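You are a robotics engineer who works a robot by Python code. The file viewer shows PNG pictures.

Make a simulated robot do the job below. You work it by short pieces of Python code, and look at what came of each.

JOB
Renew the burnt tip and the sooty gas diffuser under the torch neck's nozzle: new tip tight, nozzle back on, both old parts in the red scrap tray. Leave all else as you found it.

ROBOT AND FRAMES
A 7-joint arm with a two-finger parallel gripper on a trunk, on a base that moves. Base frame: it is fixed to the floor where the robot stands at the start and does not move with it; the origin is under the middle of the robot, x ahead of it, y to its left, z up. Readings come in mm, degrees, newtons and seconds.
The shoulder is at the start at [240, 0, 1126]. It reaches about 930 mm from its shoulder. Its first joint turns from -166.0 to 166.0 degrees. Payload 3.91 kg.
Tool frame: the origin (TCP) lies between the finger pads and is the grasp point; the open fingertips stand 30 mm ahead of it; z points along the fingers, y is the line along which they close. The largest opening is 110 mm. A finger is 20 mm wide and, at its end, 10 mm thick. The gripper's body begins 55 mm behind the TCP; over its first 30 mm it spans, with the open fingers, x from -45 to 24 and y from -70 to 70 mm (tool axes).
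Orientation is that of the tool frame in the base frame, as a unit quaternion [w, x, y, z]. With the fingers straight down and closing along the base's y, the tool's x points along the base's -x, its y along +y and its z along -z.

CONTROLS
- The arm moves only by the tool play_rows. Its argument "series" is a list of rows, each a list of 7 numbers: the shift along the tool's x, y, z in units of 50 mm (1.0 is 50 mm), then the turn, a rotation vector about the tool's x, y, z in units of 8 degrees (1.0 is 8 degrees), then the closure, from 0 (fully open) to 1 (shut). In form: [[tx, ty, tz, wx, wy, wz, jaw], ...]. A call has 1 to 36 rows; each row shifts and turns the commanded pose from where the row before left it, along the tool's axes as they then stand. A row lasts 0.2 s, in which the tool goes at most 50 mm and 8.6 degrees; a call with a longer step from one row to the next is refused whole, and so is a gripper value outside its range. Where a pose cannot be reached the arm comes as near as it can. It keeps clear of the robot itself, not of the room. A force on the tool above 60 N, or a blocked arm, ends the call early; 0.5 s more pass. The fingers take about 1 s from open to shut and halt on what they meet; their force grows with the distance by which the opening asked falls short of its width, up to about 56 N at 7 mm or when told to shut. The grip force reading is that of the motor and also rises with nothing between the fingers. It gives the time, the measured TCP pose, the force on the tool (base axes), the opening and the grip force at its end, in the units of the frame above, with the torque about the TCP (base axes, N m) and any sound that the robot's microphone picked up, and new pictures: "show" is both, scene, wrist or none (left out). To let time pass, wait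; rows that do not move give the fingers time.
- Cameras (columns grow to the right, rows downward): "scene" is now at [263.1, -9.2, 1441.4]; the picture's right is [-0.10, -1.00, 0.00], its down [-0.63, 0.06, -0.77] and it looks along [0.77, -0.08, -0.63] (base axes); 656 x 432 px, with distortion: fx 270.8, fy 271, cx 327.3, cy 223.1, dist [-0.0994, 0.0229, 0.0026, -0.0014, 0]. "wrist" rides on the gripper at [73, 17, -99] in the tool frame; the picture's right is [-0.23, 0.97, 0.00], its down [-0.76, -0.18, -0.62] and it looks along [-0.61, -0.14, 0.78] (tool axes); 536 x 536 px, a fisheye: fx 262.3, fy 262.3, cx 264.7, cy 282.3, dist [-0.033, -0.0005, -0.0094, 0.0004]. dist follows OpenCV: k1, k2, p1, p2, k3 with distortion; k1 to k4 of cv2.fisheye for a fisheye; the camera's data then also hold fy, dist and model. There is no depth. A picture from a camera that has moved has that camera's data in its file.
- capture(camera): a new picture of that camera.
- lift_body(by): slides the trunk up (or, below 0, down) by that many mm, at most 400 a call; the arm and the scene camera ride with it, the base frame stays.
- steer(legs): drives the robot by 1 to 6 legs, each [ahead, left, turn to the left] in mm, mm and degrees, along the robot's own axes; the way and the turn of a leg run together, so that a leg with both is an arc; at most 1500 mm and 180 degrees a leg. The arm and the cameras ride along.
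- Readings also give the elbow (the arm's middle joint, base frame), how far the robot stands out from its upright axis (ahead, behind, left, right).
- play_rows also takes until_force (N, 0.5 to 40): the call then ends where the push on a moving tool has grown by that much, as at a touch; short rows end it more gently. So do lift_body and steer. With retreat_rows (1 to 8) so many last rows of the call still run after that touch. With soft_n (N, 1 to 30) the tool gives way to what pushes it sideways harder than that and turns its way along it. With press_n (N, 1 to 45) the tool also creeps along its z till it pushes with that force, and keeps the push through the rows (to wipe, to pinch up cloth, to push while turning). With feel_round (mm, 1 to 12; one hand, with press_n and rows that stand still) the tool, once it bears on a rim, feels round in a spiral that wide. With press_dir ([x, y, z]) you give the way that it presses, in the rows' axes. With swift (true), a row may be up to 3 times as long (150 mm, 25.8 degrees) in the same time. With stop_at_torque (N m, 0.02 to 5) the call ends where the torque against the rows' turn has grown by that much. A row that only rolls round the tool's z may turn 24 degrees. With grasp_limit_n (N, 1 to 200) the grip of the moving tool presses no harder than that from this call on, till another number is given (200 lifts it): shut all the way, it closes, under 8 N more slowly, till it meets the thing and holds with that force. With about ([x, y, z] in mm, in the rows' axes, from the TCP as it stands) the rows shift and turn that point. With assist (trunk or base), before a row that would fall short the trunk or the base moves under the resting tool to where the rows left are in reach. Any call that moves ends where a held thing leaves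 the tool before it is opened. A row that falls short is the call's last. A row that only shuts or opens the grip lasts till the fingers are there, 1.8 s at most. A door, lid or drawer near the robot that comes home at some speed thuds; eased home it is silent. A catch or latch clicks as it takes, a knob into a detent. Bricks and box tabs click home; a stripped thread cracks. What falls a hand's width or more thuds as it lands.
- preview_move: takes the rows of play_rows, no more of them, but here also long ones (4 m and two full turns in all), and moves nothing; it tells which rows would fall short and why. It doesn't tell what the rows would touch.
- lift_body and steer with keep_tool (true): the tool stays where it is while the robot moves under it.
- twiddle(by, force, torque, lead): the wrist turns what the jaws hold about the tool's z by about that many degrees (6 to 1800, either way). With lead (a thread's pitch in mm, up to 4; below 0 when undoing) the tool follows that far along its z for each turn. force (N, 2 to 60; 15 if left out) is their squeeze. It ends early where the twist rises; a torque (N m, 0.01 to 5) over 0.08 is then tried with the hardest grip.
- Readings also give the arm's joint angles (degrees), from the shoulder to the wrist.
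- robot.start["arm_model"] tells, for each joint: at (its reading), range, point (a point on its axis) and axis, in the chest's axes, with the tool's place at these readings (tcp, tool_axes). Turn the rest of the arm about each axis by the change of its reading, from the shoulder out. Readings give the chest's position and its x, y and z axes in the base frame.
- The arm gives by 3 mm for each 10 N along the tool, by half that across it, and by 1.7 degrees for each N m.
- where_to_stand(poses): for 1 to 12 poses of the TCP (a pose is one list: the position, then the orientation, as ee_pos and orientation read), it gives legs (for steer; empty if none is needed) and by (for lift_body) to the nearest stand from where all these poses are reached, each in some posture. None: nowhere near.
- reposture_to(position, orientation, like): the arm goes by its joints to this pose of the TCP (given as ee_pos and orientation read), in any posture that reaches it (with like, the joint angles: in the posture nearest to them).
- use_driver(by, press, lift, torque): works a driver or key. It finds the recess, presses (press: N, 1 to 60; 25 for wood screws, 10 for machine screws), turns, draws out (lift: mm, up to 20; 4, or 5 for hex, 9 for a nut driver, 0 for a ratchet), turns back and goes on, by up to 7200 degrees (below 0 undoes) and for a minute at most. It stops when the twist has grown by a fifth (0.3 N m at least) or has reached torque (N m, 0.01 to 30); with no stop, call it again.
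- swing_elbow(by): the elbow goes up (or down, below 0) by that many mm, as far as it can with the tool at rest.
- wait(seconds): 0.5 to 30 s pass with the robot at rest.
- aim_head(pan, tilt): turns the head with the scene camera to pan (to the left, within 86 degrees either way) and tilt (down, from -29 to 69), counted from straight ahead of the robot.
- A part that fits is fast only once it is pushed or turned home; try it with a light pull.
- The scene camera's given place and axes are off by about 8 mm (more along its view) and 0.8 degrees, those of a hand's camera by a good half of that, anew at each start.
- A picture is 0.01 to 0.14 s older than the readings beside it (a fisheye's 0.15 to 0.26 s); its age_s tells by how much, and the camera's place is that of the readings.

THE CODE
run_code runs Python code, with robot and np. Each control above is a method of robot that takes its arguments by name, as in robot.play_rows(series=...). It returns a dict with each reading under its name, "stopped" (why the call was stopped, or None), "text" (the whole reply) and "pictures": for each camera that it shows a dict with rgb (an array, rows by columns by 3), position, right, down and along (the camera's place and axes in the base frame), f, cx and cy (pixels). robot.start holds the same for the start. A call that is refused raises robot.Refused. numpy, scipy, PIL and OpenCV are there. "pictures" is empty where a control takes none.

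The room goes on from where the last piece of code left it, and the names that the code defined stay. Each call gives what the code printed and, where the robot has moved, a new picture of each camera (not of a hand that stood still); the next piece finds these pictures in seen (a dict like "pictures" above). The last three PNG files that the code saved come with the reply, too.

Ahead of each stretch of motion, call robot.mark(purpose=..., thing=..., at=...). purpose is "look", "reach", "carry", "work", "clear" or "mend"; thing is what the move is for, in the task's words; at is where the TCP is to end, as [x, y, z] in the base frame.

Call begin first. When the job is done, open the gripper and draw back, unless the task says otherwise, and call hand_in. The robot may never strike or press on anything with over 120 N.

Request:
begin()

```text
The code runs in /workdir/runs/start0.
clock: 0.0
ee_pos: [484.5, 183.0, 1180.6]
orientation: [0.001, 0.0, 1.0, 0.0]
wrist_force: [1.1, -0.1, -0.3]
torque: [0.01, 0.01, 0.01]
grip_width: 109.8
gripper_force: 0.2
joint angles: [-104.4, 107.2, 53.1, 124.0, -126.6, -108.0, -31.5]
elbow: [183.1, 333.8, 1252.1]
trunk travel left (down, up): [-641.0, 42.0]
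robot x, y, heading: [3.4, 3.2, 0.0]
stands out: [535.0, 340.0, 411.0, 340.0]
chest position: [140.3, -0.0, 1126.4]
chest axes: [[1.0, 0.0, 0.0], [0.0, 1.0, 0.0], [0.0, 0.0, 1.0]]
head pan, tilt: [-5.6, 39.4]
at 0 s; pictures: scene, wrist
```

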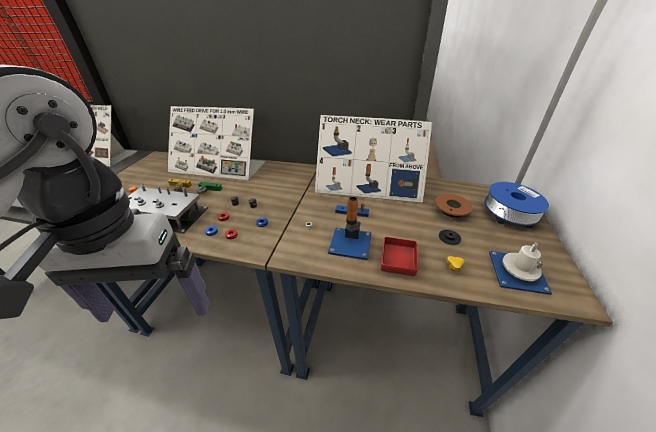

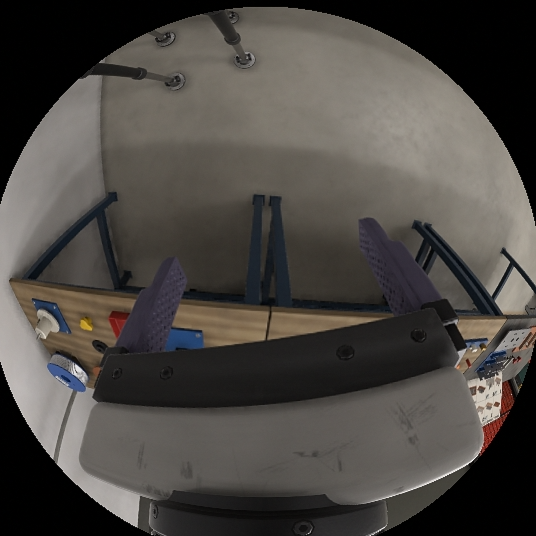

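```python
from PIL import Image
import cv2, os
print(robot.start.keys())
print(robot.start['arm_model'])
p=robot.capture(camera='scene')
print(p.keys()); 
pic=p['pictures']['scene']
print({k:v for k,v in pic.items() if k!='rgb'})
def crop(pic,box,s,name):
    im=Image.fromarray(pic['rgb']).crop(box)
    im=im.resize((int(im.width*s),int(im.height*s)),Image.LANCZOS); im.save(name)
crop(pic,(305,105,445,210),8,'a.png')
crop(pic,(290,180,440,290),7,'b.png')
```

```text
dict_keys(['stopped', 'text', 'clock', 'ee_pos', 'orientation', 'wrist_force', 'torque', 'grip_width', 'gripper_force', 'joint angles', 'elbow', 'trunk travel left (down, up)', 'robot x, y, heading', 'stands out', 'chest position', 'chest axes', 'head pan, tilt', 'pictures', 'arm_model'])
{'at': [-104.36, 107.24, 53.05, 124.0, -126.59, -108.04, -31.5], 'range': [[-164.0, 164.0], [-66.0, 124.0], [-147.0, 147.0], [2.0, 147.0], [-164.0, 164.0], [-115.0, 115.0], [-172.0, 172.0]], 'point': [[100.0, 0.0, 100.0], [100.0, 0.0, 0.0], [74.4, 99.9, 32.0], [43.6, 334.0, 126.9], [146.3, 304.4, 182.7], [344.8, 182.9, 258.6], [344.8, 182.9, 188.6]], 'axis': [[0.0, 0.0, -1.0], [0.9688, 0.248, 0.0], [-0.2368, 0.9253, 0.2963], [0.5236, 0.3785, -0.7633], [0.8109, -0.4962, 0.3102], [-0.5219, -0.853, -0.0001], [0.0005, -0.0002, -1.0]], 'slides': [False, False, False, False, False, False, False], 'tcp': [344.9, 182.9, 53.6], 'tool_axes': [[-1.0, -0.0007, -0.0005], [-0.0007, 1.0, -0.0002], [0.0005, -0.0002, -1.0]]}
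dict_keys(['stopped', 'text', 'taken', 'pictures'])
{'position': array([ 263.1,   -9.2, 1441.4]), 'right': array([-0.0979, -0.9952,  0.    ]), 'down': array([-0.6316,  0.0621, -0.7728]), 'along': array([ 0.7691, -0.0756, -0.6347]), 'f': 270.8, 'cx': 327.3, 'cy': 223.1, 'fy': 271.0, 'dist': array([-0.0994,  0.0229,  0.0026, -0.0014,  0.    ]), 'model': 'radial', 'age_s': 0.086}
at 0 s; pictures: a.png, b.png
```

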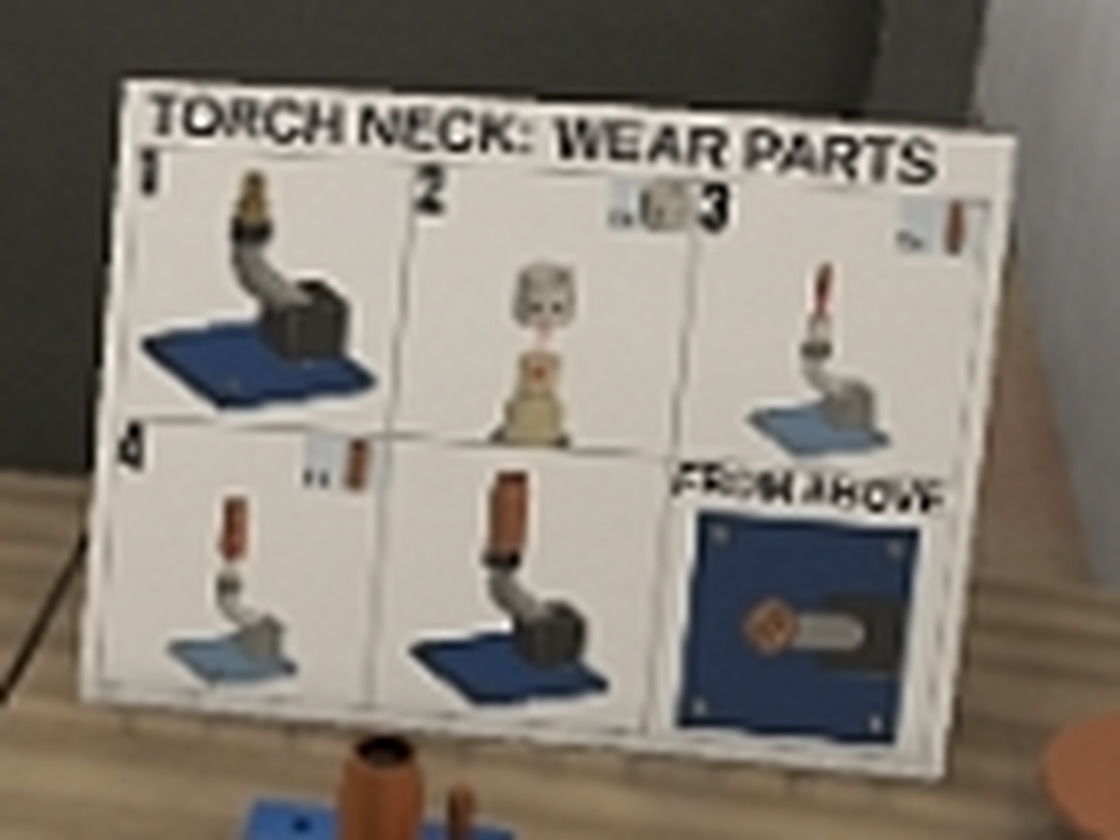

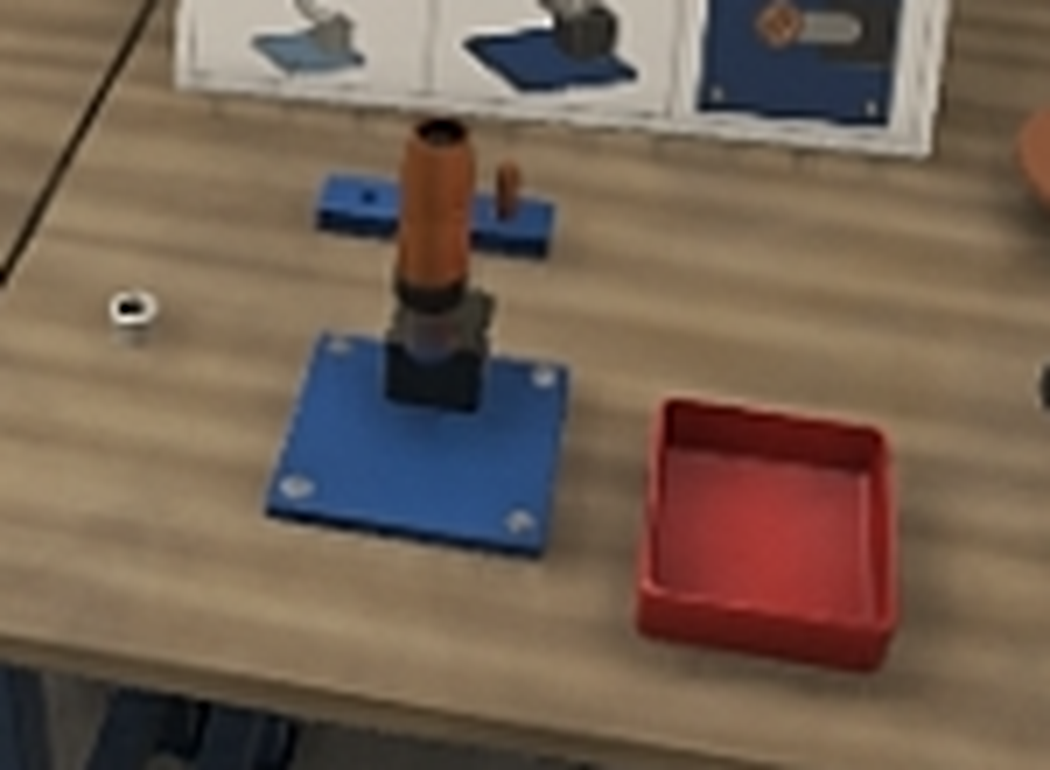

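```python
from scipy.spatial.transform import Rotation as Rot
def K(pic): return np.array([[pic['f'],0,pic['cx']],[0,pic.get('fy',pic['f']),pic['cy']],[0,0,1.]])
def ray(pic,u,v):
    pts=np.array([[[u,v]]],float)
    if 'fish' in str(pic.get('model')):
        n=cv2.fisheye.undistortPoints(pts,K(pic),np.array(pic['dist'],float).reshape(4,1))[0,0]
    else:
        n=cv2.undistortPointsIter(pts,K(pic),np.array(pic['dist'],float),None,None,(3,100,1e-9))[0,0]
    d=n[0]*pic['right']+n[1]*pic['down']+pic['along']
    return np.array(pic['position'],float), d/np.linalg.norm(d)
def atz(pic,u,v,z):
    o,d=ray(pic,u,v); return o+d*(z-o[2])/d[2]
def proj(pic,P):
    P=np.atleast_2d(np.array(P,float))-pic['position']
    c=np.stack([P@pic['right'],P@pic['down'],P@pic['along']],1)
    if 'fish' in str(pic.get('model')):
        r=np.hypot(c[:,0],c[:,1]); th=np.arctan2(r,c[:,2]); k=pic['dist']
        td=th*(1+k[0]*th**2+k[1]*th**4+k[2]*th**6+k[3]*th**8)
        return np.stack([pic['cx']+pic['f']*td*c[:,0]/r, pic['cy']+pic['fy']*td*c[:,1]/r],1)
    return cv2.projectPoints(c,np.zeros(3),np.zeros(3),K(pic),np.array(pic['dist'],float))[0][:,0]
def tri(*obs):
    A=np.zeros((3,3));b=np.zeros(3);rs=[]
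    for pic,u,v in obs:
        o,d=ray(pic,u,v);M=np.eye(3)-np.outer(d,d);A+=M;b+=M@o;rs.append((o,M))
    P=np.linalg.solve(A,b)
    return P,[round(float(np.linalg.norm(M@(P-o))),2) for o,M in rs]
np.set_printoptions(precision=2,suppress=True)
S0=pic; W0=robot.start['pictures']['wrist']
print({k:v for k,v in W0.items() if k!='rgb'})
print('legs',atz(S0,302,378,0),atz(S0,476,415,0))
for z in (700,750,800,850,900):
    print(z,'edge',atz(S0,267,266,z),atz(S0,611,322,z),'plate',atz(S0,328,253,z),atz(S0,367.5,258.5,z),atz(S0,371,233,z),atz(S0,336,228,z))
print(tri((S0,611,322),(W0,10,280)))
print(tri((S0,267,266),(W0,270,307)))
print(tri((S0,455,262),(W0,86,323)))
```

```text
{'position': array([ 411.6,  197.8, 1279.3]), 'right': array([0.23, 0.97, 0.  ]), 'down': array([ 0.76, -0.18,  0.62]), 'along': array([ 0.61, -0.14, -0.78]), 'f': 262.3, 'cx': 264.7, 'cy': 282.3, 'fy': 262.3, 'dist': array([-0.03, -0.  , -0.01,  0.  ]), 'model': 'fisheye', 'age_s': 0.182}
legs [802.19  65.13   0.  ] [ 536.7  -738.11    0.  ]
700 edge [938.89 144.53 700.  ] [ 578.55 -959.58  700.  ] plate [983.02 -82.66 700.  ] [ 939.86 -226.59  700.  ] [1079.64 -271.39  700.  ] [1125.5  -130.87  700.  ]
750 edge [893.31 134.16 750.  ] [ 557.28 -895.48  750.  ] plate [934.47 -77.7  750.  ] [ 894.22 -211.93  750.  ] [1024.58 -253.7   750.  ] [1067.34 -122.67  750.  ]
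800 edge [847.74 123.8  800.  ] [ 536.   -831.39  800.  ] plate [885.92 -72.75 800.  ] [ 848.58 -197.27  800.  ] [ 969.51 -236.02  800.  ] [1009.18 -114.46  800.  ]
850 edge [802.16 113.43 850.  ] [ 514.73 -767.3   850.  ] plate [837.37 -67.8  850.  ] [ 802.94 -182.61  850.  ] [ 914.44 -218.34  850.  ] [ 951.02 -106.26  850.  ]
900 edge [756.59 103.06 900.  ] [ 493.46 -703.2   900.  ] plate [788.81 -62.84 900.  ] [ 757.3  -167.95  900.  ] [ 859.37 -200.66  900.  ] [892.86 -98.05 900.  ]
(array([ 545.65, -845.08,  793.33]), [6.39, 6.39])
(array([812.72, 115.24, 846.71]), [5.6, 5.6])
(array([ 772.66, -449.18,  844.43]), [5.59, 5.59])
at 0 s; pictures: none, as the robot has not moved
```

```python
def show(r):
    print(r['text'])
robot.mark(purpose='reach',thing='torch neck nozzle',at=[806,70,1180])
r=robot.steer(legs=[[275,85,-18]])
show(r)
S1=robot.capture(camera='scene')['pictures']['scene']
print({k:v for k,v in S1.items() if k!='rgb'})
```

```text
clock: 2.3
ee_pos: [801.2, 60.8, 1179.6]
orientation: [-0.001, 0.159, 0.987, 0.0]
wrist_force: [0.3, -0.2, -0.3]
torque: [0.01, 0.03, 0.04]
grip_width: 109.8
gripper_force: 0.1
joint angles: [-104.4, 107.2, 53.1, 124.0, -126.6, -108.0, -31.5]
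elbow: [563.3, 297.8, 1255.4]
trunk travel left (down, up): [-641.0, 42.0]
robot x, y, heading: [285.1, 37.1, -18.6]
stands out: [535.0, 340.0, 411.0, 340.0]
chest position: [415.9, -5.4, 1125.3]
chest axes: [[0.949, -0.3152, -0.0002], [0.3152, 0.949, -0.0001], [0.0003, 0.0, 1.0]]
head pan, tilt: [-5.6, 39.4]
{'position': array([ 530. ,  -52.6, 1441.4]), 'right': array([-0.41, -0.91,  0.  ]), 'down': array([-0.58,  0.26, -0.77]), 'along': array([ 0.71, -0.31, -0.63]), 'f': 270.8, 'cx': 327.3, 'cy': 223.1, 'fy': 271.0, 'dist': array([-0.1 ,  0.02,  0.  , -0.  ,  0.  ]), 'model': 'radial', 'age_s': 0.082}
at 2 s; pictures: scene, wrist
```

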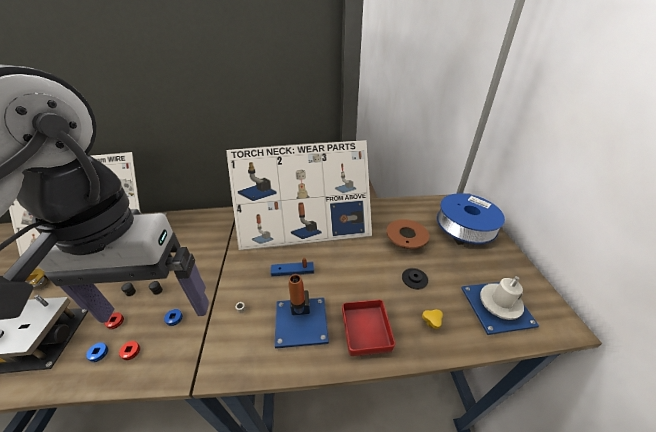

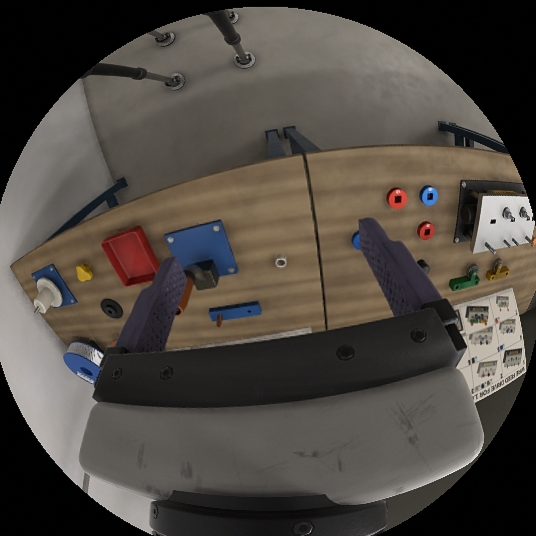

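```python
def avgcap(cam,n=6):
    ps=[robot.capture(camera=cam)['pictures'][cam] for i in range(n)]
    p=dict(ps[-1]); p['rgb']=np.mean([q['rgb'].astype(float) for q in ps],0).round().astype(np.uint8); return p
from PIL import ImageDraw
def crop(pic,box,s,name,marks=None,gain=1.0,grid=True):
    a=pic['rgb']
    if gain!=1.0: a=(255*(a/255.)**(1/gain)).astype(np.uint8)
    im=Image.fromarray(a).crop(box)
    im=im.resize((int(im.width*s),int(im.height*s)),Image.BICUBIC)
    d=ImageDraw.Draw(im)
    if grid:
        st=10 if s>=5 else 20
        for u in range((box[0]//st+1)*st,box[2],st):
            x=(u-box[0]+.5)*s; d.line([x,0,x,8],fill=(255,255,0)); d.text((x+2,8),str(u),fill=(255,255,0))
        for v in range((box[1]//st+1)*st,box[3],st):
            y=(v-box[1]+.5)*s; d.line([0,y,8,y],fill=(255,255,0)); d.text((10,y-5),str(v),fill=(255,255,0))
    if marks is not None:
        for u,v in marks:
            x=(u-box[0]+.5)*s;y=(v-box[1]+.5)*s
            d.ellipse([x-1.5,y-1.5,x+1.5,y+1.5],fill=(0,255,0))
    im.save(name)
S1=avgcap('scene');W1=avgcap('wrist')
crop(S1,(220,135,380,255),7,'a.png',grid=False)
crop(S1,(225,245,405,365),6,'b.png')
crop(W1,(95,205,305,345),5,'c.png')
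```

```text
at 2 s; pictures: a.png, b.png, c.png
```

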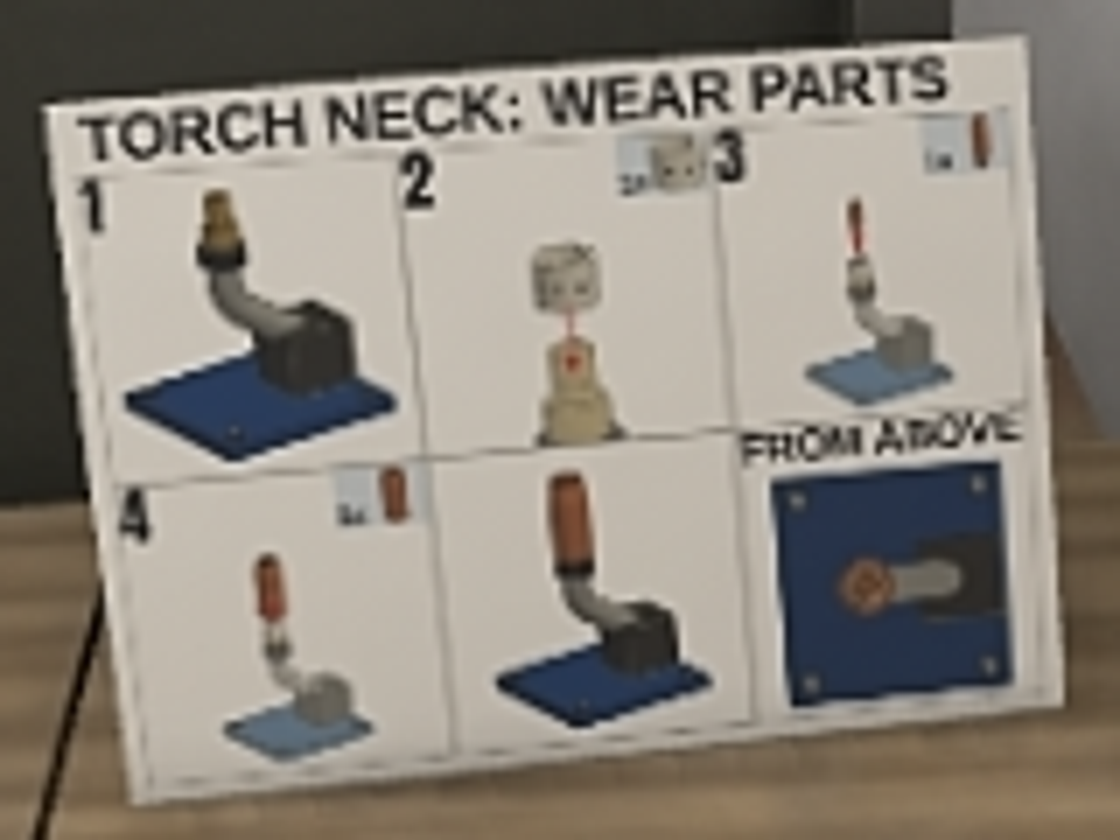

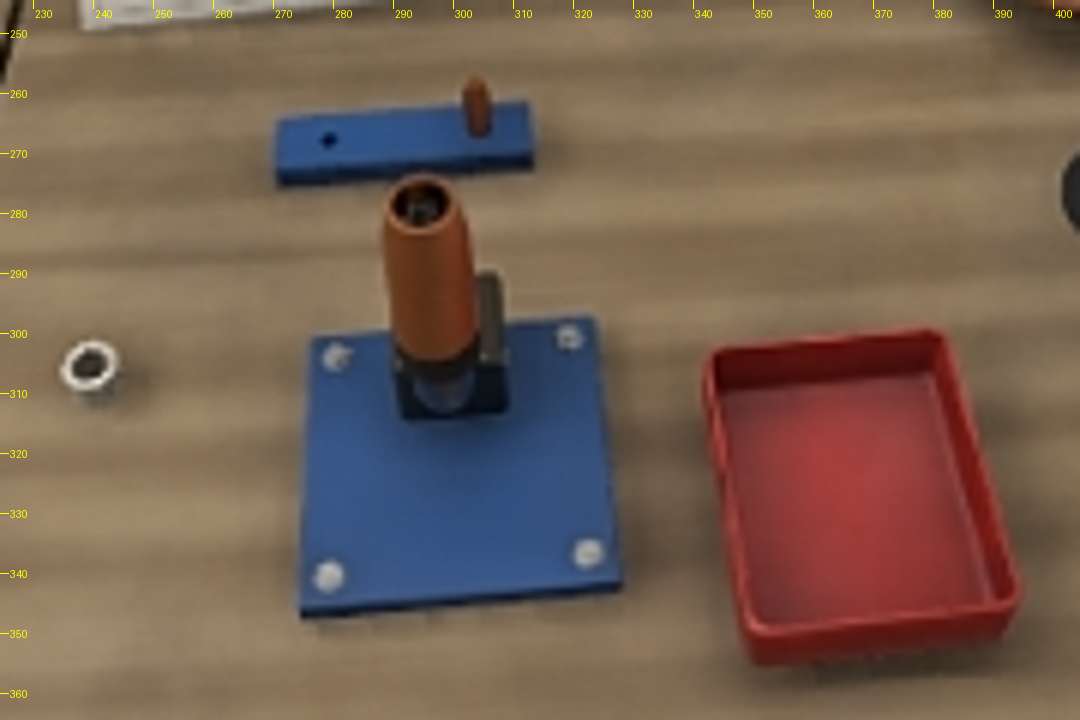

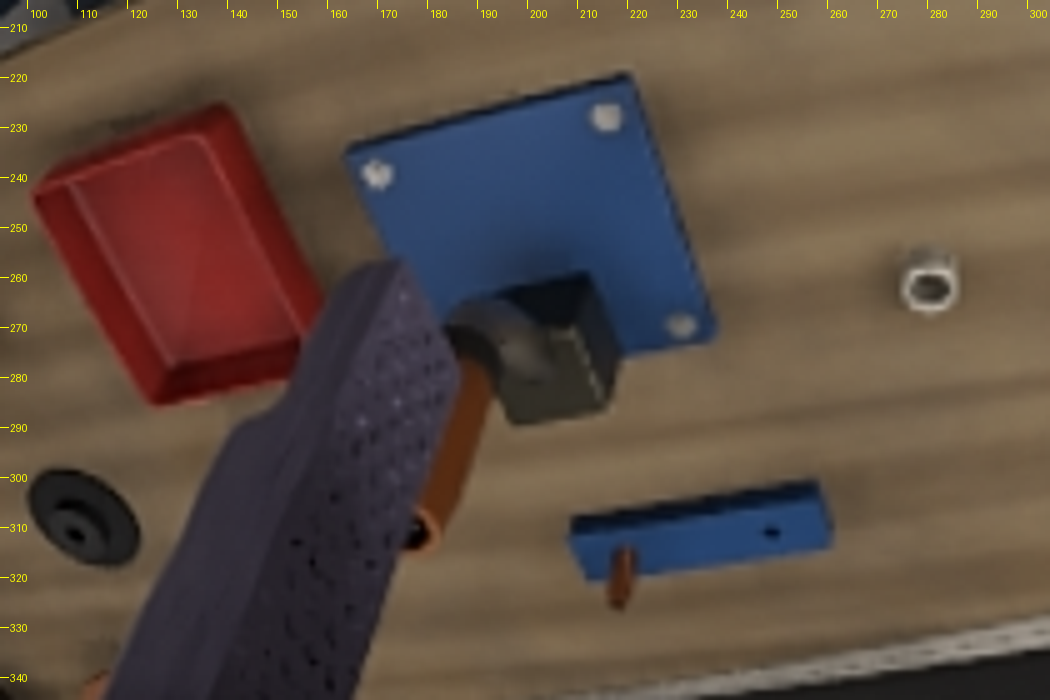

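```python
obs={'NL':[(S0,331.8,248.9),(S1,279.3,340.7),(W1,215.7,227.9)],
'NR':[(S0,363.8,253.8),(S1,322.7,336.7),(W1,169.9,239.3)],
'FL':[(S0,337.9,228.8),(S1,280.5,304),(W1,230.7,269.5)],
'noz':[(S0,352.5,198.2),(S1,294.7,278.5),(W1,176.9,310.7)],
'dif':[(S0,308.4,223.4),(S1,239.5,305.5),(W1,280.5,262.1)],
'tip':[(S0,362.2,202.9),(S1,303.8,258.2),(W1,218.1,324.9)],
'hole':[(S0,342.2,207.5),(S1,279.3,267.8),(W1,248.9,310.9)]}
for k,o in obs.items(): print(k,tri(*o),tri(*o[:2]),tri(*o[1:]))
print('card',tri((S0,320.3,114.3),(S1,225.8,149.2)),tri((S0,431.5,121.3),(S1,366.3,139.6)),tri((S0,314.5,192),(S1,238.3,249.3)),tri((S0,422.5,201.8),(S1,371.7,235.3)))
```

```text
NL (array([860.85, -81.95, 845.95]), [2.2, 12.85, 14.66]) (array([836.8 , -76.28, 867.62]), [2.86, 2.86]) (array([858.08, -79.97, 855.08]), [13.61, 13.61])
NR (array([ 831.25, -177.24,  842.73]), [0.98, 12.14, 12.7]) (array([ 807.89, -168.12,  866.37]), [2.73, 2.73]) (array([ 830.3 , -175.52,  846.57]), [12.38, 12.38])
FL (array([ 950.53, -111.92,  850.7 ]), [3.34, 10.76, 13.33]) (array([ 929.06, -106.64,  865.47]), [2.84, 2.84]) (array([ 944.17, -108.01,  864.1 ]), [11.68, 11.68])
noz (array([ 880.62, -138.69, 1017.86]), [2.29, 9.77, 10.54]) (array([ 857.64, -133.06, 1032.15]), [2.66, 2.66]) (array([ 878.18, -135.45, 1022.6 ]), [9.97, 9.97])
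dif (array([980.79, -15.06, 859.03]), [4.64, 10.88, 14.72]) (array([961.14, -11.91, 870.15]), [2.85, 2.85]) (array([968.47, -12.94, 880.92]), [12.11, 12.11])
tip (array([1040.62, -209.66,  887.24]), [3.39, 7.52, 10.02]) (array([1025.54, -204.93,  894.18]), [2.4, 2.4]) (array([1033.66, -204.18,  897.76]), [8.35, 8.35])
hole (array([1059.72, -141.31,  859.23]), [4.43, 8.39, 11.86]) (array([1044.56, -137.41,  865.41]), [2.64, 2.64]) (array([1048.95, -135.71,  875.17]), [9.49, 9.49])
card (array([1326.56,  -83.88, 1113.93]), [2.99, 2.99]) (array([1227.42, -498.46, 1110.52]), [0.8, 0.8]) (array([1180.34,  -44.34,  851.13]), [3.6, 3.6]) (array([1071.05, -455.16,  850.78]), [2.7, 2.7])
at 2 s; pictures: none, as the robot has not moved
```

```python
def q2R(q): return Rot.from_quat([q[1],q[2],q[3],q[0]])
def R2q(R): x,y,z,w=R.as_quat(); return [w,x,y,z]
RD=Rot.from_matrix(np.diag([-1.,1,-1]))
def Ry(yaw): return Rot.from_euler('z',yaw,degrees=True)*RD
last=r
LOG=[]
def upd(r):
    global last
    last=r; LOG.append(r); return r
def pose(): return np.array(last['ee_pos'],float), q2R(last['orientation'])
def yaw_of(R):
    m=(R*RD.inv()).as_matrix(); return np.degrees(np.arctan2(m[1,0],m[0,0]))
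JAW=[0.0]
def jw(w): return float(np.clip(1-w/110.,0,1))
def rows_from(poses,p0,R0):
    rows=[]
    for p,R,j in poses:
        d=R0.inv().apply(p-p0)/50.; w=np.degrees((R0.inv()*R).as_rotvec())/8.
        rows.append([*map(float,d),*map(float,w),float(j)]); p0,R0=p,R
    return rows
def plan(pts,R1=None,jaw=None,step=35.,rstep=7.,start=None,nmin=2,blend=25.,hold=0,rot_span=(0,1),jaw_span=(0,1)):
    p0,R0=start if start is not None else pose()
    if R1 is None: R1=R0
    j0=JAW[0]; j1=j0 if jaw is None else jaw
    P=[p0]+[np.array(p,float) for p in pts]
    path=[P[0]]
    for i in range(1,len(P)-1):
        a,b,c=P[i-1],P[i],P[i+1]
        la,lc=np.linalg.norm(a-b),np.linalg.norm(c-b)
        s=b+(a-b)/la*min(blend,la/2); e=b+(c-b)/lc*min(blend,lc/2)
        for t in np.linspace(0,1,12): path.append((1-t)**2*s+2*t*(1-t)*b+t*t*e)
    path.append(P[-1]); path=np.array(path)
    L=np.r_[0,np.cumsum(np.linalg.norm(np.diff(path,axis=0),axis=1)+1e-9)]
    rv=(R0.inv()*R1).as_rotvec()
    n=nmin
    while True:
        t=np.arange(1,n+1)/n; s=0.5*t+0.5*(1-np.cos(np.pi*t))/2
        ps=[]
        for si in s:
            fr=np.clip((si-rot_span[0])/(rot_span[1]-rot_span[0]),0,1); fj=np.clip((si-jaw_span[0])/(jaw_span[1]-jaw_span[0]),0,1)
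            ps.append((np.array([np.interp(si*L[-1],L,path[:,k]) for k in range(3)]),R0*Rot.from_rotvec(rv*fr),j0+(j1-j0)*fj))
        rows=np.array(rows_from(ps,p0,R0))
        if np.linalg.norm(rows[:,:3],axis=1).max()*50<=step and np.linalg.norm(rows[:,3:6],axis=1).max()*8<=rstep: break
        n+=1
    rows=rows.tolist()+[[0,0,0,0,0,0,j1]]*hold
    return rows
def brief(r):
    R=q2R(r['orientation']); z=R.apply([0,0,1])
    print('t',r['clock'],'pos',r['ee_pos'],'yaw %.2f'%yaw_of(R),'lean',np.degrees(z[:2]),'F',r['wrist_force'],'T',r['torque'],'w',r['grip_width'],'gf',r['gripper_force'],'stop',r['stopped'],'J',r['joint angles'])
def play(rows,full=False,**kw):
    r=upd(robot.play_rows(series=rows,**kw)); JAW[0]=rows[-1][6]
    if full: print(r['text'])
    brief(r); return r
def go(pts,R1=None,jaw=None,kw={},full=False,**k): return play(plan(pts,R1,jaw,**k),full=full,**kw)
V={}
def snap(name,n=6):
    V['S'+name]=avgcap('scene',n); V['W'+name]=avgcap('wrist',n)
    for c in 'SW': V[c+name]['tcp']=pose(); V[c+name]['w']=last['grip_width']
    return V['S'+name],V['W'+name]
S0['tcp']=W0['tcp']=(np.array(robot.start['ee_pos']),q2R(robot.start['orientation'])); S0['w']=W0['w']=109.8
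S1['tcp']=W1['tcp']=pose(); S1['w']=W1['w']=109.8
V.update(S0=S0,W0=W0,S1=S1,W1=W1)
tgt=[872,-135,1115]
rows=plan([tgt],Ry(-18.3),jaw=jw(60),hold=1)
print(robot.preview_move(series=rows)['text'])
robot.mark(purpose='reach',thing='nozzle',at=tgt)
play(rows)
S2,W2=snap('2')
```

```text
every row is in reach
t 4.3 pos [873.8, -136.1, 1114.6] yaw -18.19 lean [0.36 0.06] F [-0.5, 0.2, 0.1] T [-0.01, 0.01, 0.02] w 60.2 gf 0.1 stop None J [-68.7, 110.8, 69.6, 119.7, -117.9, -96.1, -56.5]
at 4 s; pictures: scene, wrist
```

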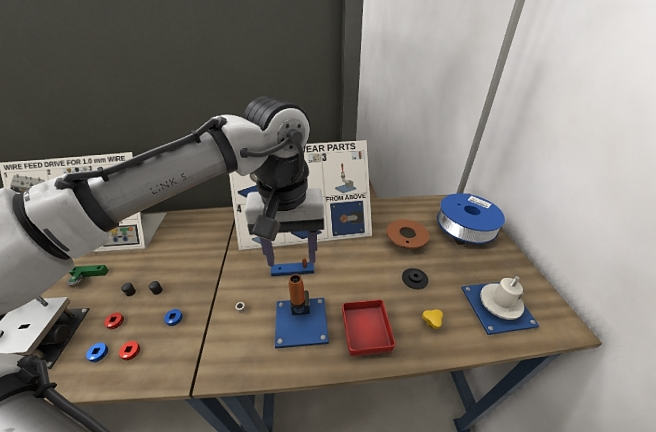

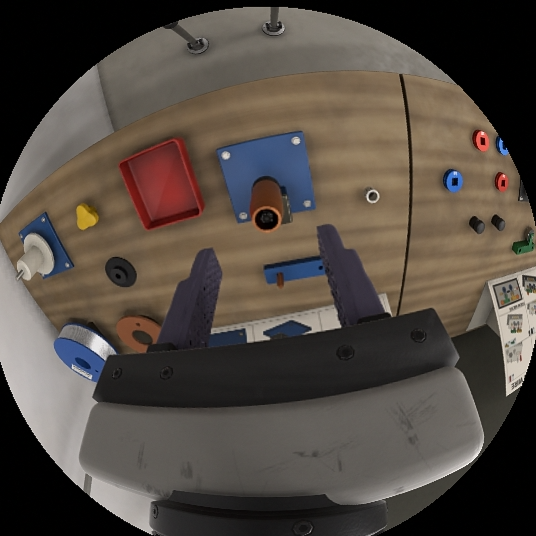

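```python
robot.mark(purpose='look',thing='nozzle',at=tgt)
r=upd(robot.lift_body(by=-180,keep_tool=True)); print(r['text'])
S3,W3=snap('3')
crop(W2,(200,120,390,300),6,'a.png')
crop(S2,(225,185,345,300),8,'b.png')
```

```text
clock: 7.5
ee_pos: [874.9, -137.2, 1117.7]
orientation: [0.003, 0.159, 0.987, -0.001]
wrist_force: [0.5, 0.4, 0.0]
torque: [0.0, -0.03, 0.02]
grip_width: 60.2
gripper_force: 0.2
joint angles: [-65.2, 123.3, 56.8, 97.0, -130.3, -112.6, -50.5]
elbow: [729.7, 155.5, 1159.1]
trunk travel left (down, up): [-461.0, 222.0]
robot x, y, heading: [285.6, 37.2, -18.6]
stands out: [666.0, 340.0, 340.0, 340.0]
chest position: [416.6, -5.2, 946.9]
chest axes: [[0.949, -0.3153, -0.0001], [0.3153, 0.949, 0.0], [0.0001, 0.0, 1.0]]
head pan, tilt: [-5.6, 39.4]
at 8 s; pictures: scene, wrist, a.png, b.png
```

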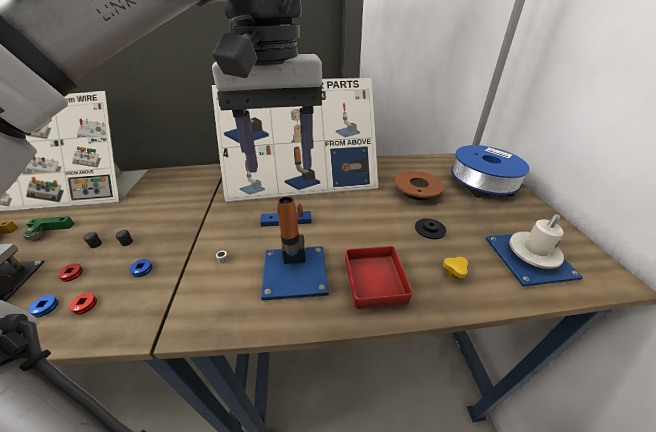

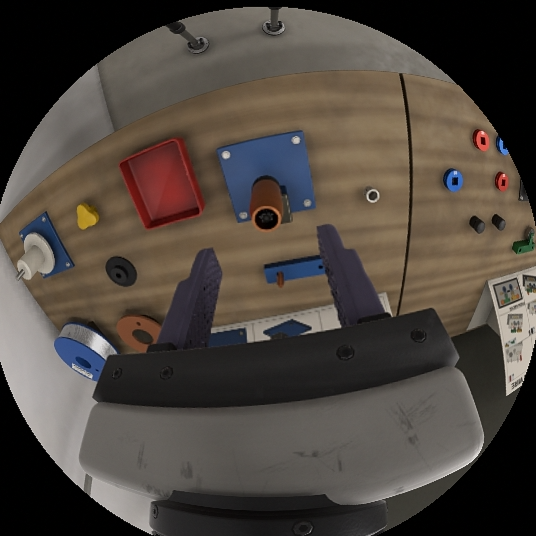

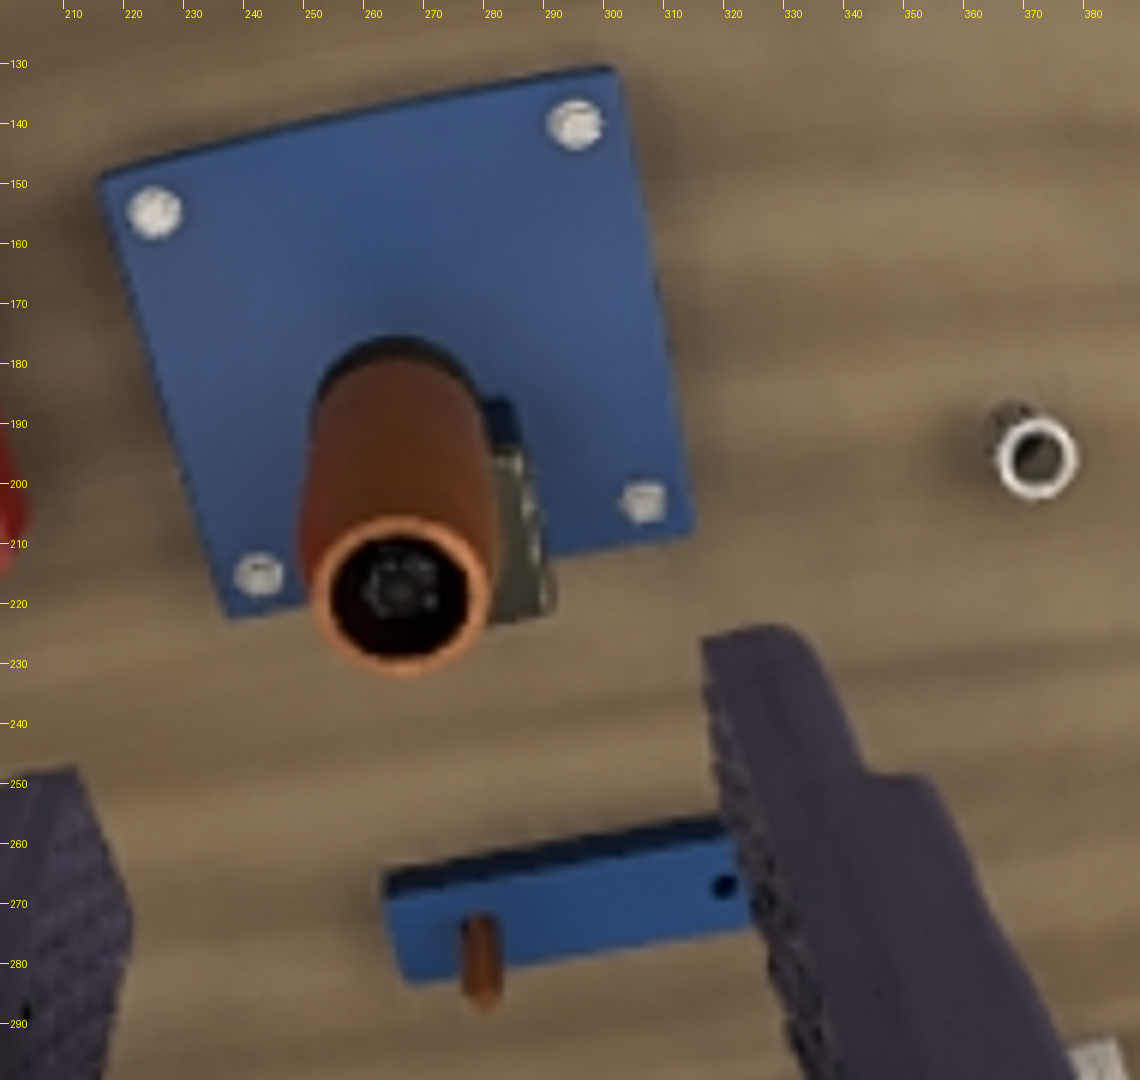

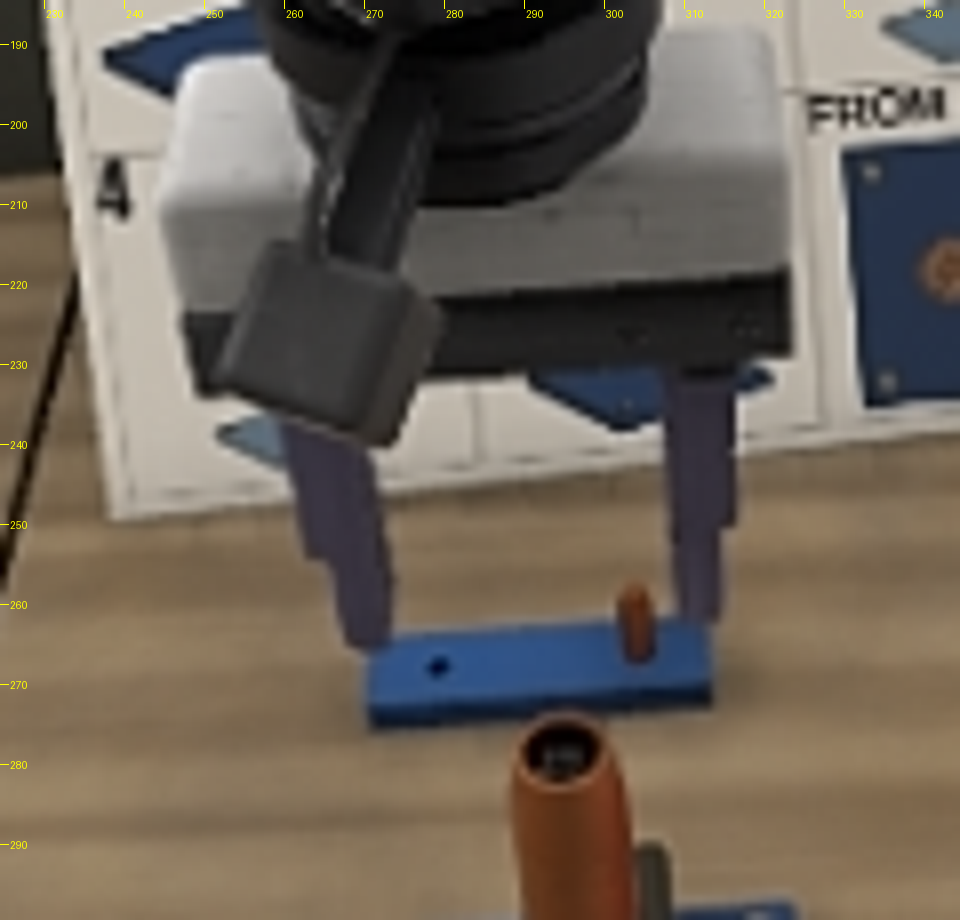

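```python
crop(S3,(205,185,425,315),5,'a.png')
crop(S3,(205,70,345,260),6,'b.png')
crop(W3,(140,200,400,370),4,'c.png',gain=1.5)
```

```text
at 8 s; pictures: a.png, b.png, c.png
```

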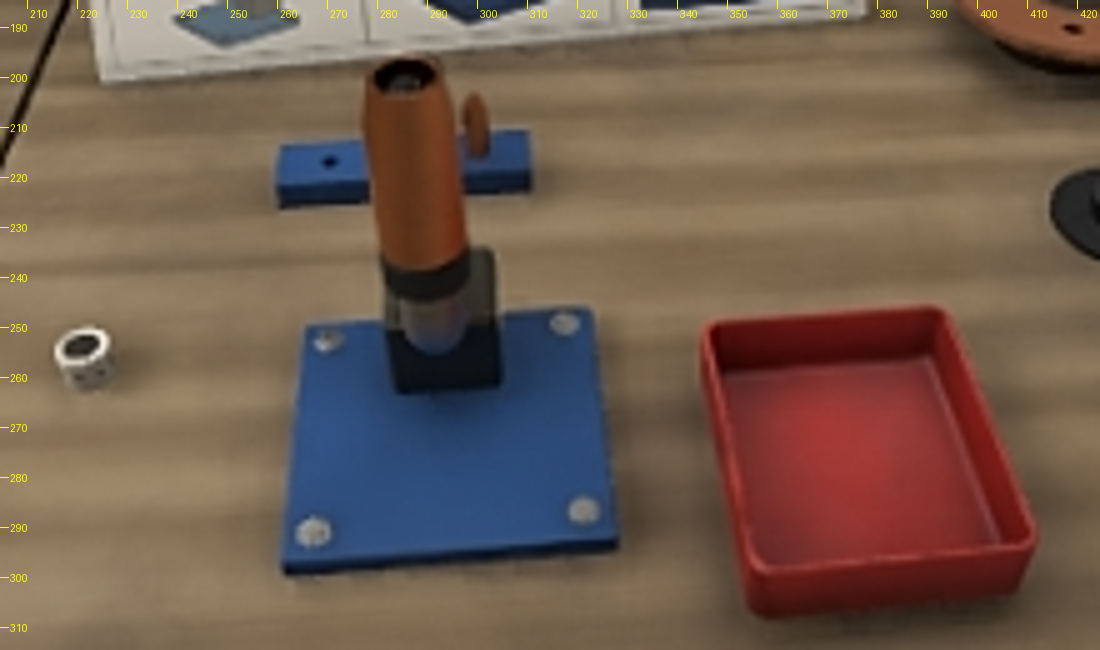

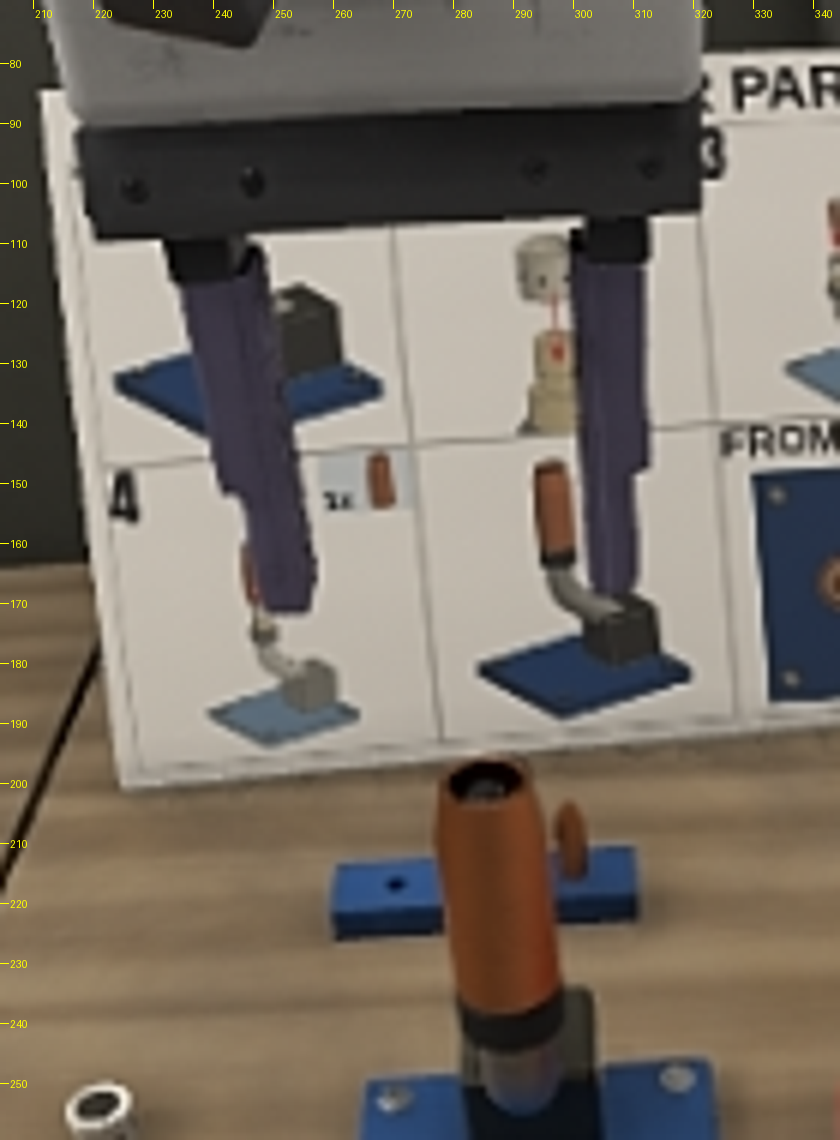

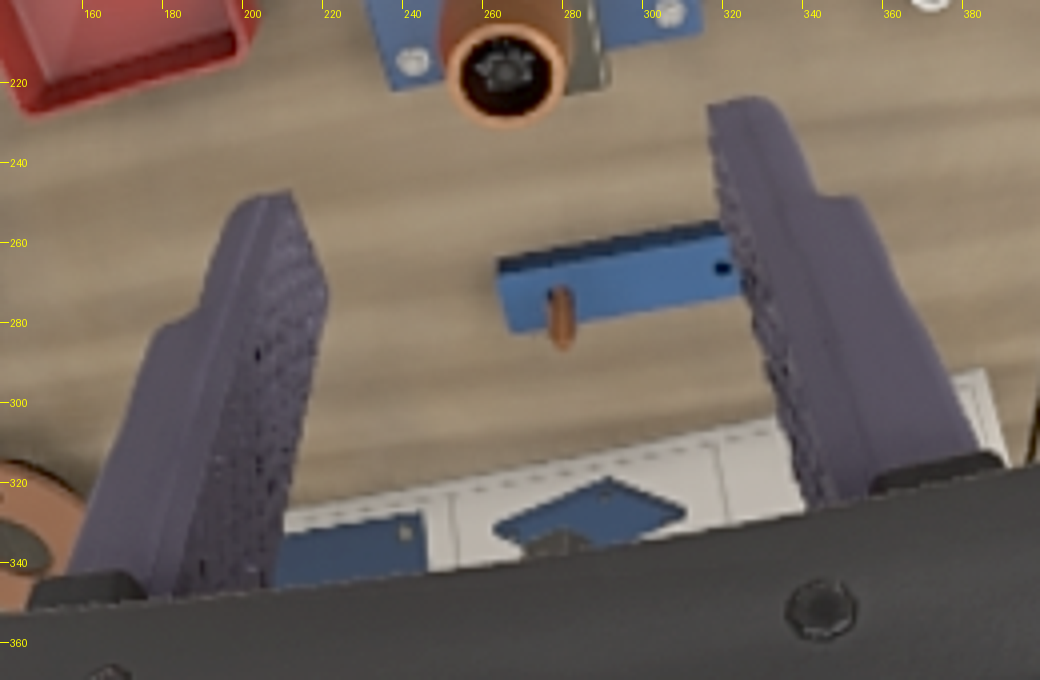

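```python
from scipy.optimize import least_squares
O={'NL':{'S0':(331.8,248.9),'S1':(279.3,340.7),'W1':(215.7,227.9),'W2':(295.5,140.2),'S3':(267.1,290.7)},
'NR':{'S0':(363.8,253.8),'S1':(322.7,336.7),'W1':(169.9,239.3),'W2':(225.3,154.8),'S3':(321.3,286.5)},
'FL':{'S0':(337.9,228.8),'S1':(280.5,304),'W1':(230.7,269.5),'W2':(306.8,203),'S3':(270.1,252.5)},
'FR':{'S0':(367.4,233.4),'S1':(319.5,300.7),'W2':(242.7,215.2),'S3':(317.5,248.9)},
'noz':{'S0':(352.5,198.2),'S1':(294.7,278.5),'W1':(176.9,310.7),'W2':(266.2,219),'S3':(285.3,199.7)},
'dif':{'S0':(308.4,223.4),'S1':(239.5,305.5),'W1':(280.5,262.1),'W2':(372.3,195.8),'S3':(220.9,253.7)},
'tip':{'S0':(362.2,202.9),'S1':(303.8,258.2),'W1':(218.1,324.9),'W2':(280.3,286.2),'S3':(299.3,203.5)},
'hole':{'S0':(342.2,207.5),'S1':(279.3,267.8),'W1':(248.9,310.9),'W2':(320.2,267.2),'S3':(270.5,216.9)},
'cardBL':{'S0':(314.5,192),'S1':(238.3,249.3),'S3':(224.7,201),'W3':(385.5,291.8)}}
# finger corners: view,(sx,sy),px
FO=[('W3',(1,-1),(212,247)),('W3',(-1,-1),(221.5,272)),('W3',(1,1),(316.3,225.8)),('S3',(1,1),(255.8,171.5)),('S3',(1,-1),(302.8,169.0)),('S2',(1,1),(273.3,265.2)),('S2',(1,-1),(309.2,262.3))]
def corr(pic,c):
    M=np.stack([pic['right'],pic['down'],pic['along']],1)
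    M2=M@Rot.from_rotvec(np.radians(c[3:6])).as_matrix()
    q=dict(pic); q['position']=pic['position']+M@c[:3]; q['right'],q['down'],q['along']=M2.T; return q
CAL={'S':np.zeros(6),'W':np.zeros(6)}
def C(n): return corr(V[n],CAL[n[0]])
PT={}
def ba(verbose=True):
    names=list(O)
    views=sorted({v for o in O.values() for v in o}|{f[0] for f in FO})
    P0=[tri(*[(V[v],*px) for v,px in O[n].items()])[0] for n in names]
    x0=np.r_[np.zeros(12),10,30,np.ravel(P0),np.zeros(6*len(views))]
    nP=14+3*len(names)
    def res(x,det=False):
        c={'S':x[:6],'W':x[6:12]}; out=[];lab=[]
        dv={v:x[nP+6*i:nP+6*i+6] for i,v in enumerate(views)}
        pics={v:corr(V[v],c[v[0]]+dv[v]) for v in views}
        for i,n in enumerate(names):
            for v,px in O[n].items():
                out.append((proj(pics[v],x[14+3*i:17+3*i])[0]-px)/0.35); lab.append((n,v))
        for v,(sx,sy),px in FO:
            p,R=V[v]['tcp']; out.append((proj(pics[v],p+R.apply([sx*x[12],sy*V[v]['w']/2,x[13]]))[0]-px)/1.0); lab.append(('fing',v,sx,sy))
        if det: return out,lab
        pr=[x[:6]/[8,8,12,.8,.8,.8],x[6:12]/[4.5,4.5,6,.45,.45,.45],[(x[12]-9.5)/1.,(x[13]-30)/.7]]
        for v in views: pr.append(dv[v]/(np.array([.3,.3,.3,.05,.05,.05])*(4 if v[1:]=='0' else 1)))
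        return np.concatenate(out+pr)
    s=least_squares(res,x0,loss='soft_l1',f_scale=2.0); x=s.x
    sd=np.sqrt(np.diag(np.linalg.inv(s.jac.T@s.jac)))
    CAL['S'],CAL['W']=x[:6],x[6:12]
    print('S',x[:6],sd[:6]);print('W',x[6:12],sd[6:12]);print('fing',x[12:14],'cost',s.cost)
    for i,n in enumerate(names): PT[n]=x[14+3*i:17+3*i]; print(n,PT[n],sd[14+3*i:17+3*i])
    o,l=res(x,True)
    print([(a,b.round(1).tolist()) for a,b in zip(l,o) if np.abs(b).max()>1.5])
ba()
```

```text
S [-3.43 -7.56 25.26  0.54  0.45  0.45] [1.67 2.07 2.18 0.23 0.2  0.23]
W [ 1.14 -1.41 -4.45 -0.02 -0.21 -0.07] [0.73 0.89 1.62 0.22 0.2  0.23]
fing [ 9.19 30.02] cost 23.6766924245235
NL [866.8  -85.63 860.5 ] [1.66 1.03 2.06]
NR [ 835.63 -176.62  860.32] [1.59 1.06 2.21]
FL [ 956.86 -116.55  861.18] [1.89 1.09 2.2 ]
FR [ 926.13 -207.84  860.62] [1.9  1.18 2.49]
noz [ 883.51 -141.67 1027.1 ] [1.12 0.7  1.64]
dif [990.61 -22.47 865.41] [2.   1.19 2.15]
tip [1047.24 -214.42  895.46] [2.41 1.34 2.52]
hole [1070.14 -148.31  863.54] [2.57 1.3  2.61]
cardBL [1204.57  -56.93  852.02] [5.29 1.62 4.46]
[(('noz', 'W1'), [-4.2, -1.6]), (('tip', 'W1'), [0.3, 1.8]), (('fing', 'S2', 1, 1), [-0.1, 1.5]), (('fing', 'S2', 1, -1), [-0.7, 1.6])]
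at 8 s; pictures: none, as the robot has not moved
```

```python
del O['noz']['W1']
tgt=[883.5,-141.7,1062]
rows=plan([tgt],Ry(-85),hold=1)
print(robot.preview_move(series=rows)['text'])
robot.mark(purpose='reach',thing='nozzle',at=[883.5,-141.7,1005])
play(rows)
S4,W4=snap('4')
m=proj(C('W4'),list(PT.values())); print(dict(zip(PT,m.round(1).tolist())))
crop(W4,(170,90,360,300),5,'a.png',marks=m)
crop(S4,(225,120,345,270),7,'b.png',marks=proj(C('S4'),list(PT.values())))
```

```text
every row is in reach
t 10.5 pos [881.7, -143.5, 1060.3] yaw -85.06 lean [-0.08  0.08] F [0.6, 0.1, 0.1] T [-0.03, -0.01, 0.0] w 60.2 gf 0.0 stop None J [-59.6, 111.1, 55.7, 103.6, -121.6, -115.4, 8.7]
{'NL': [243.6, 128.6], 'NR': [231.1, 204.6], 'FL': [326.9, 146.0], 'FR': [306.8, 218.3], 'noz': [265.4, 242.0], 'dif': [348.7, 70.4], 'tip': [404.6, 228.5], 'hole': [412.7, 171.3], 'cardBL': [477.9, 120.7]}
at 10 s; pictures: scene, wrist, a.png, b.png
```

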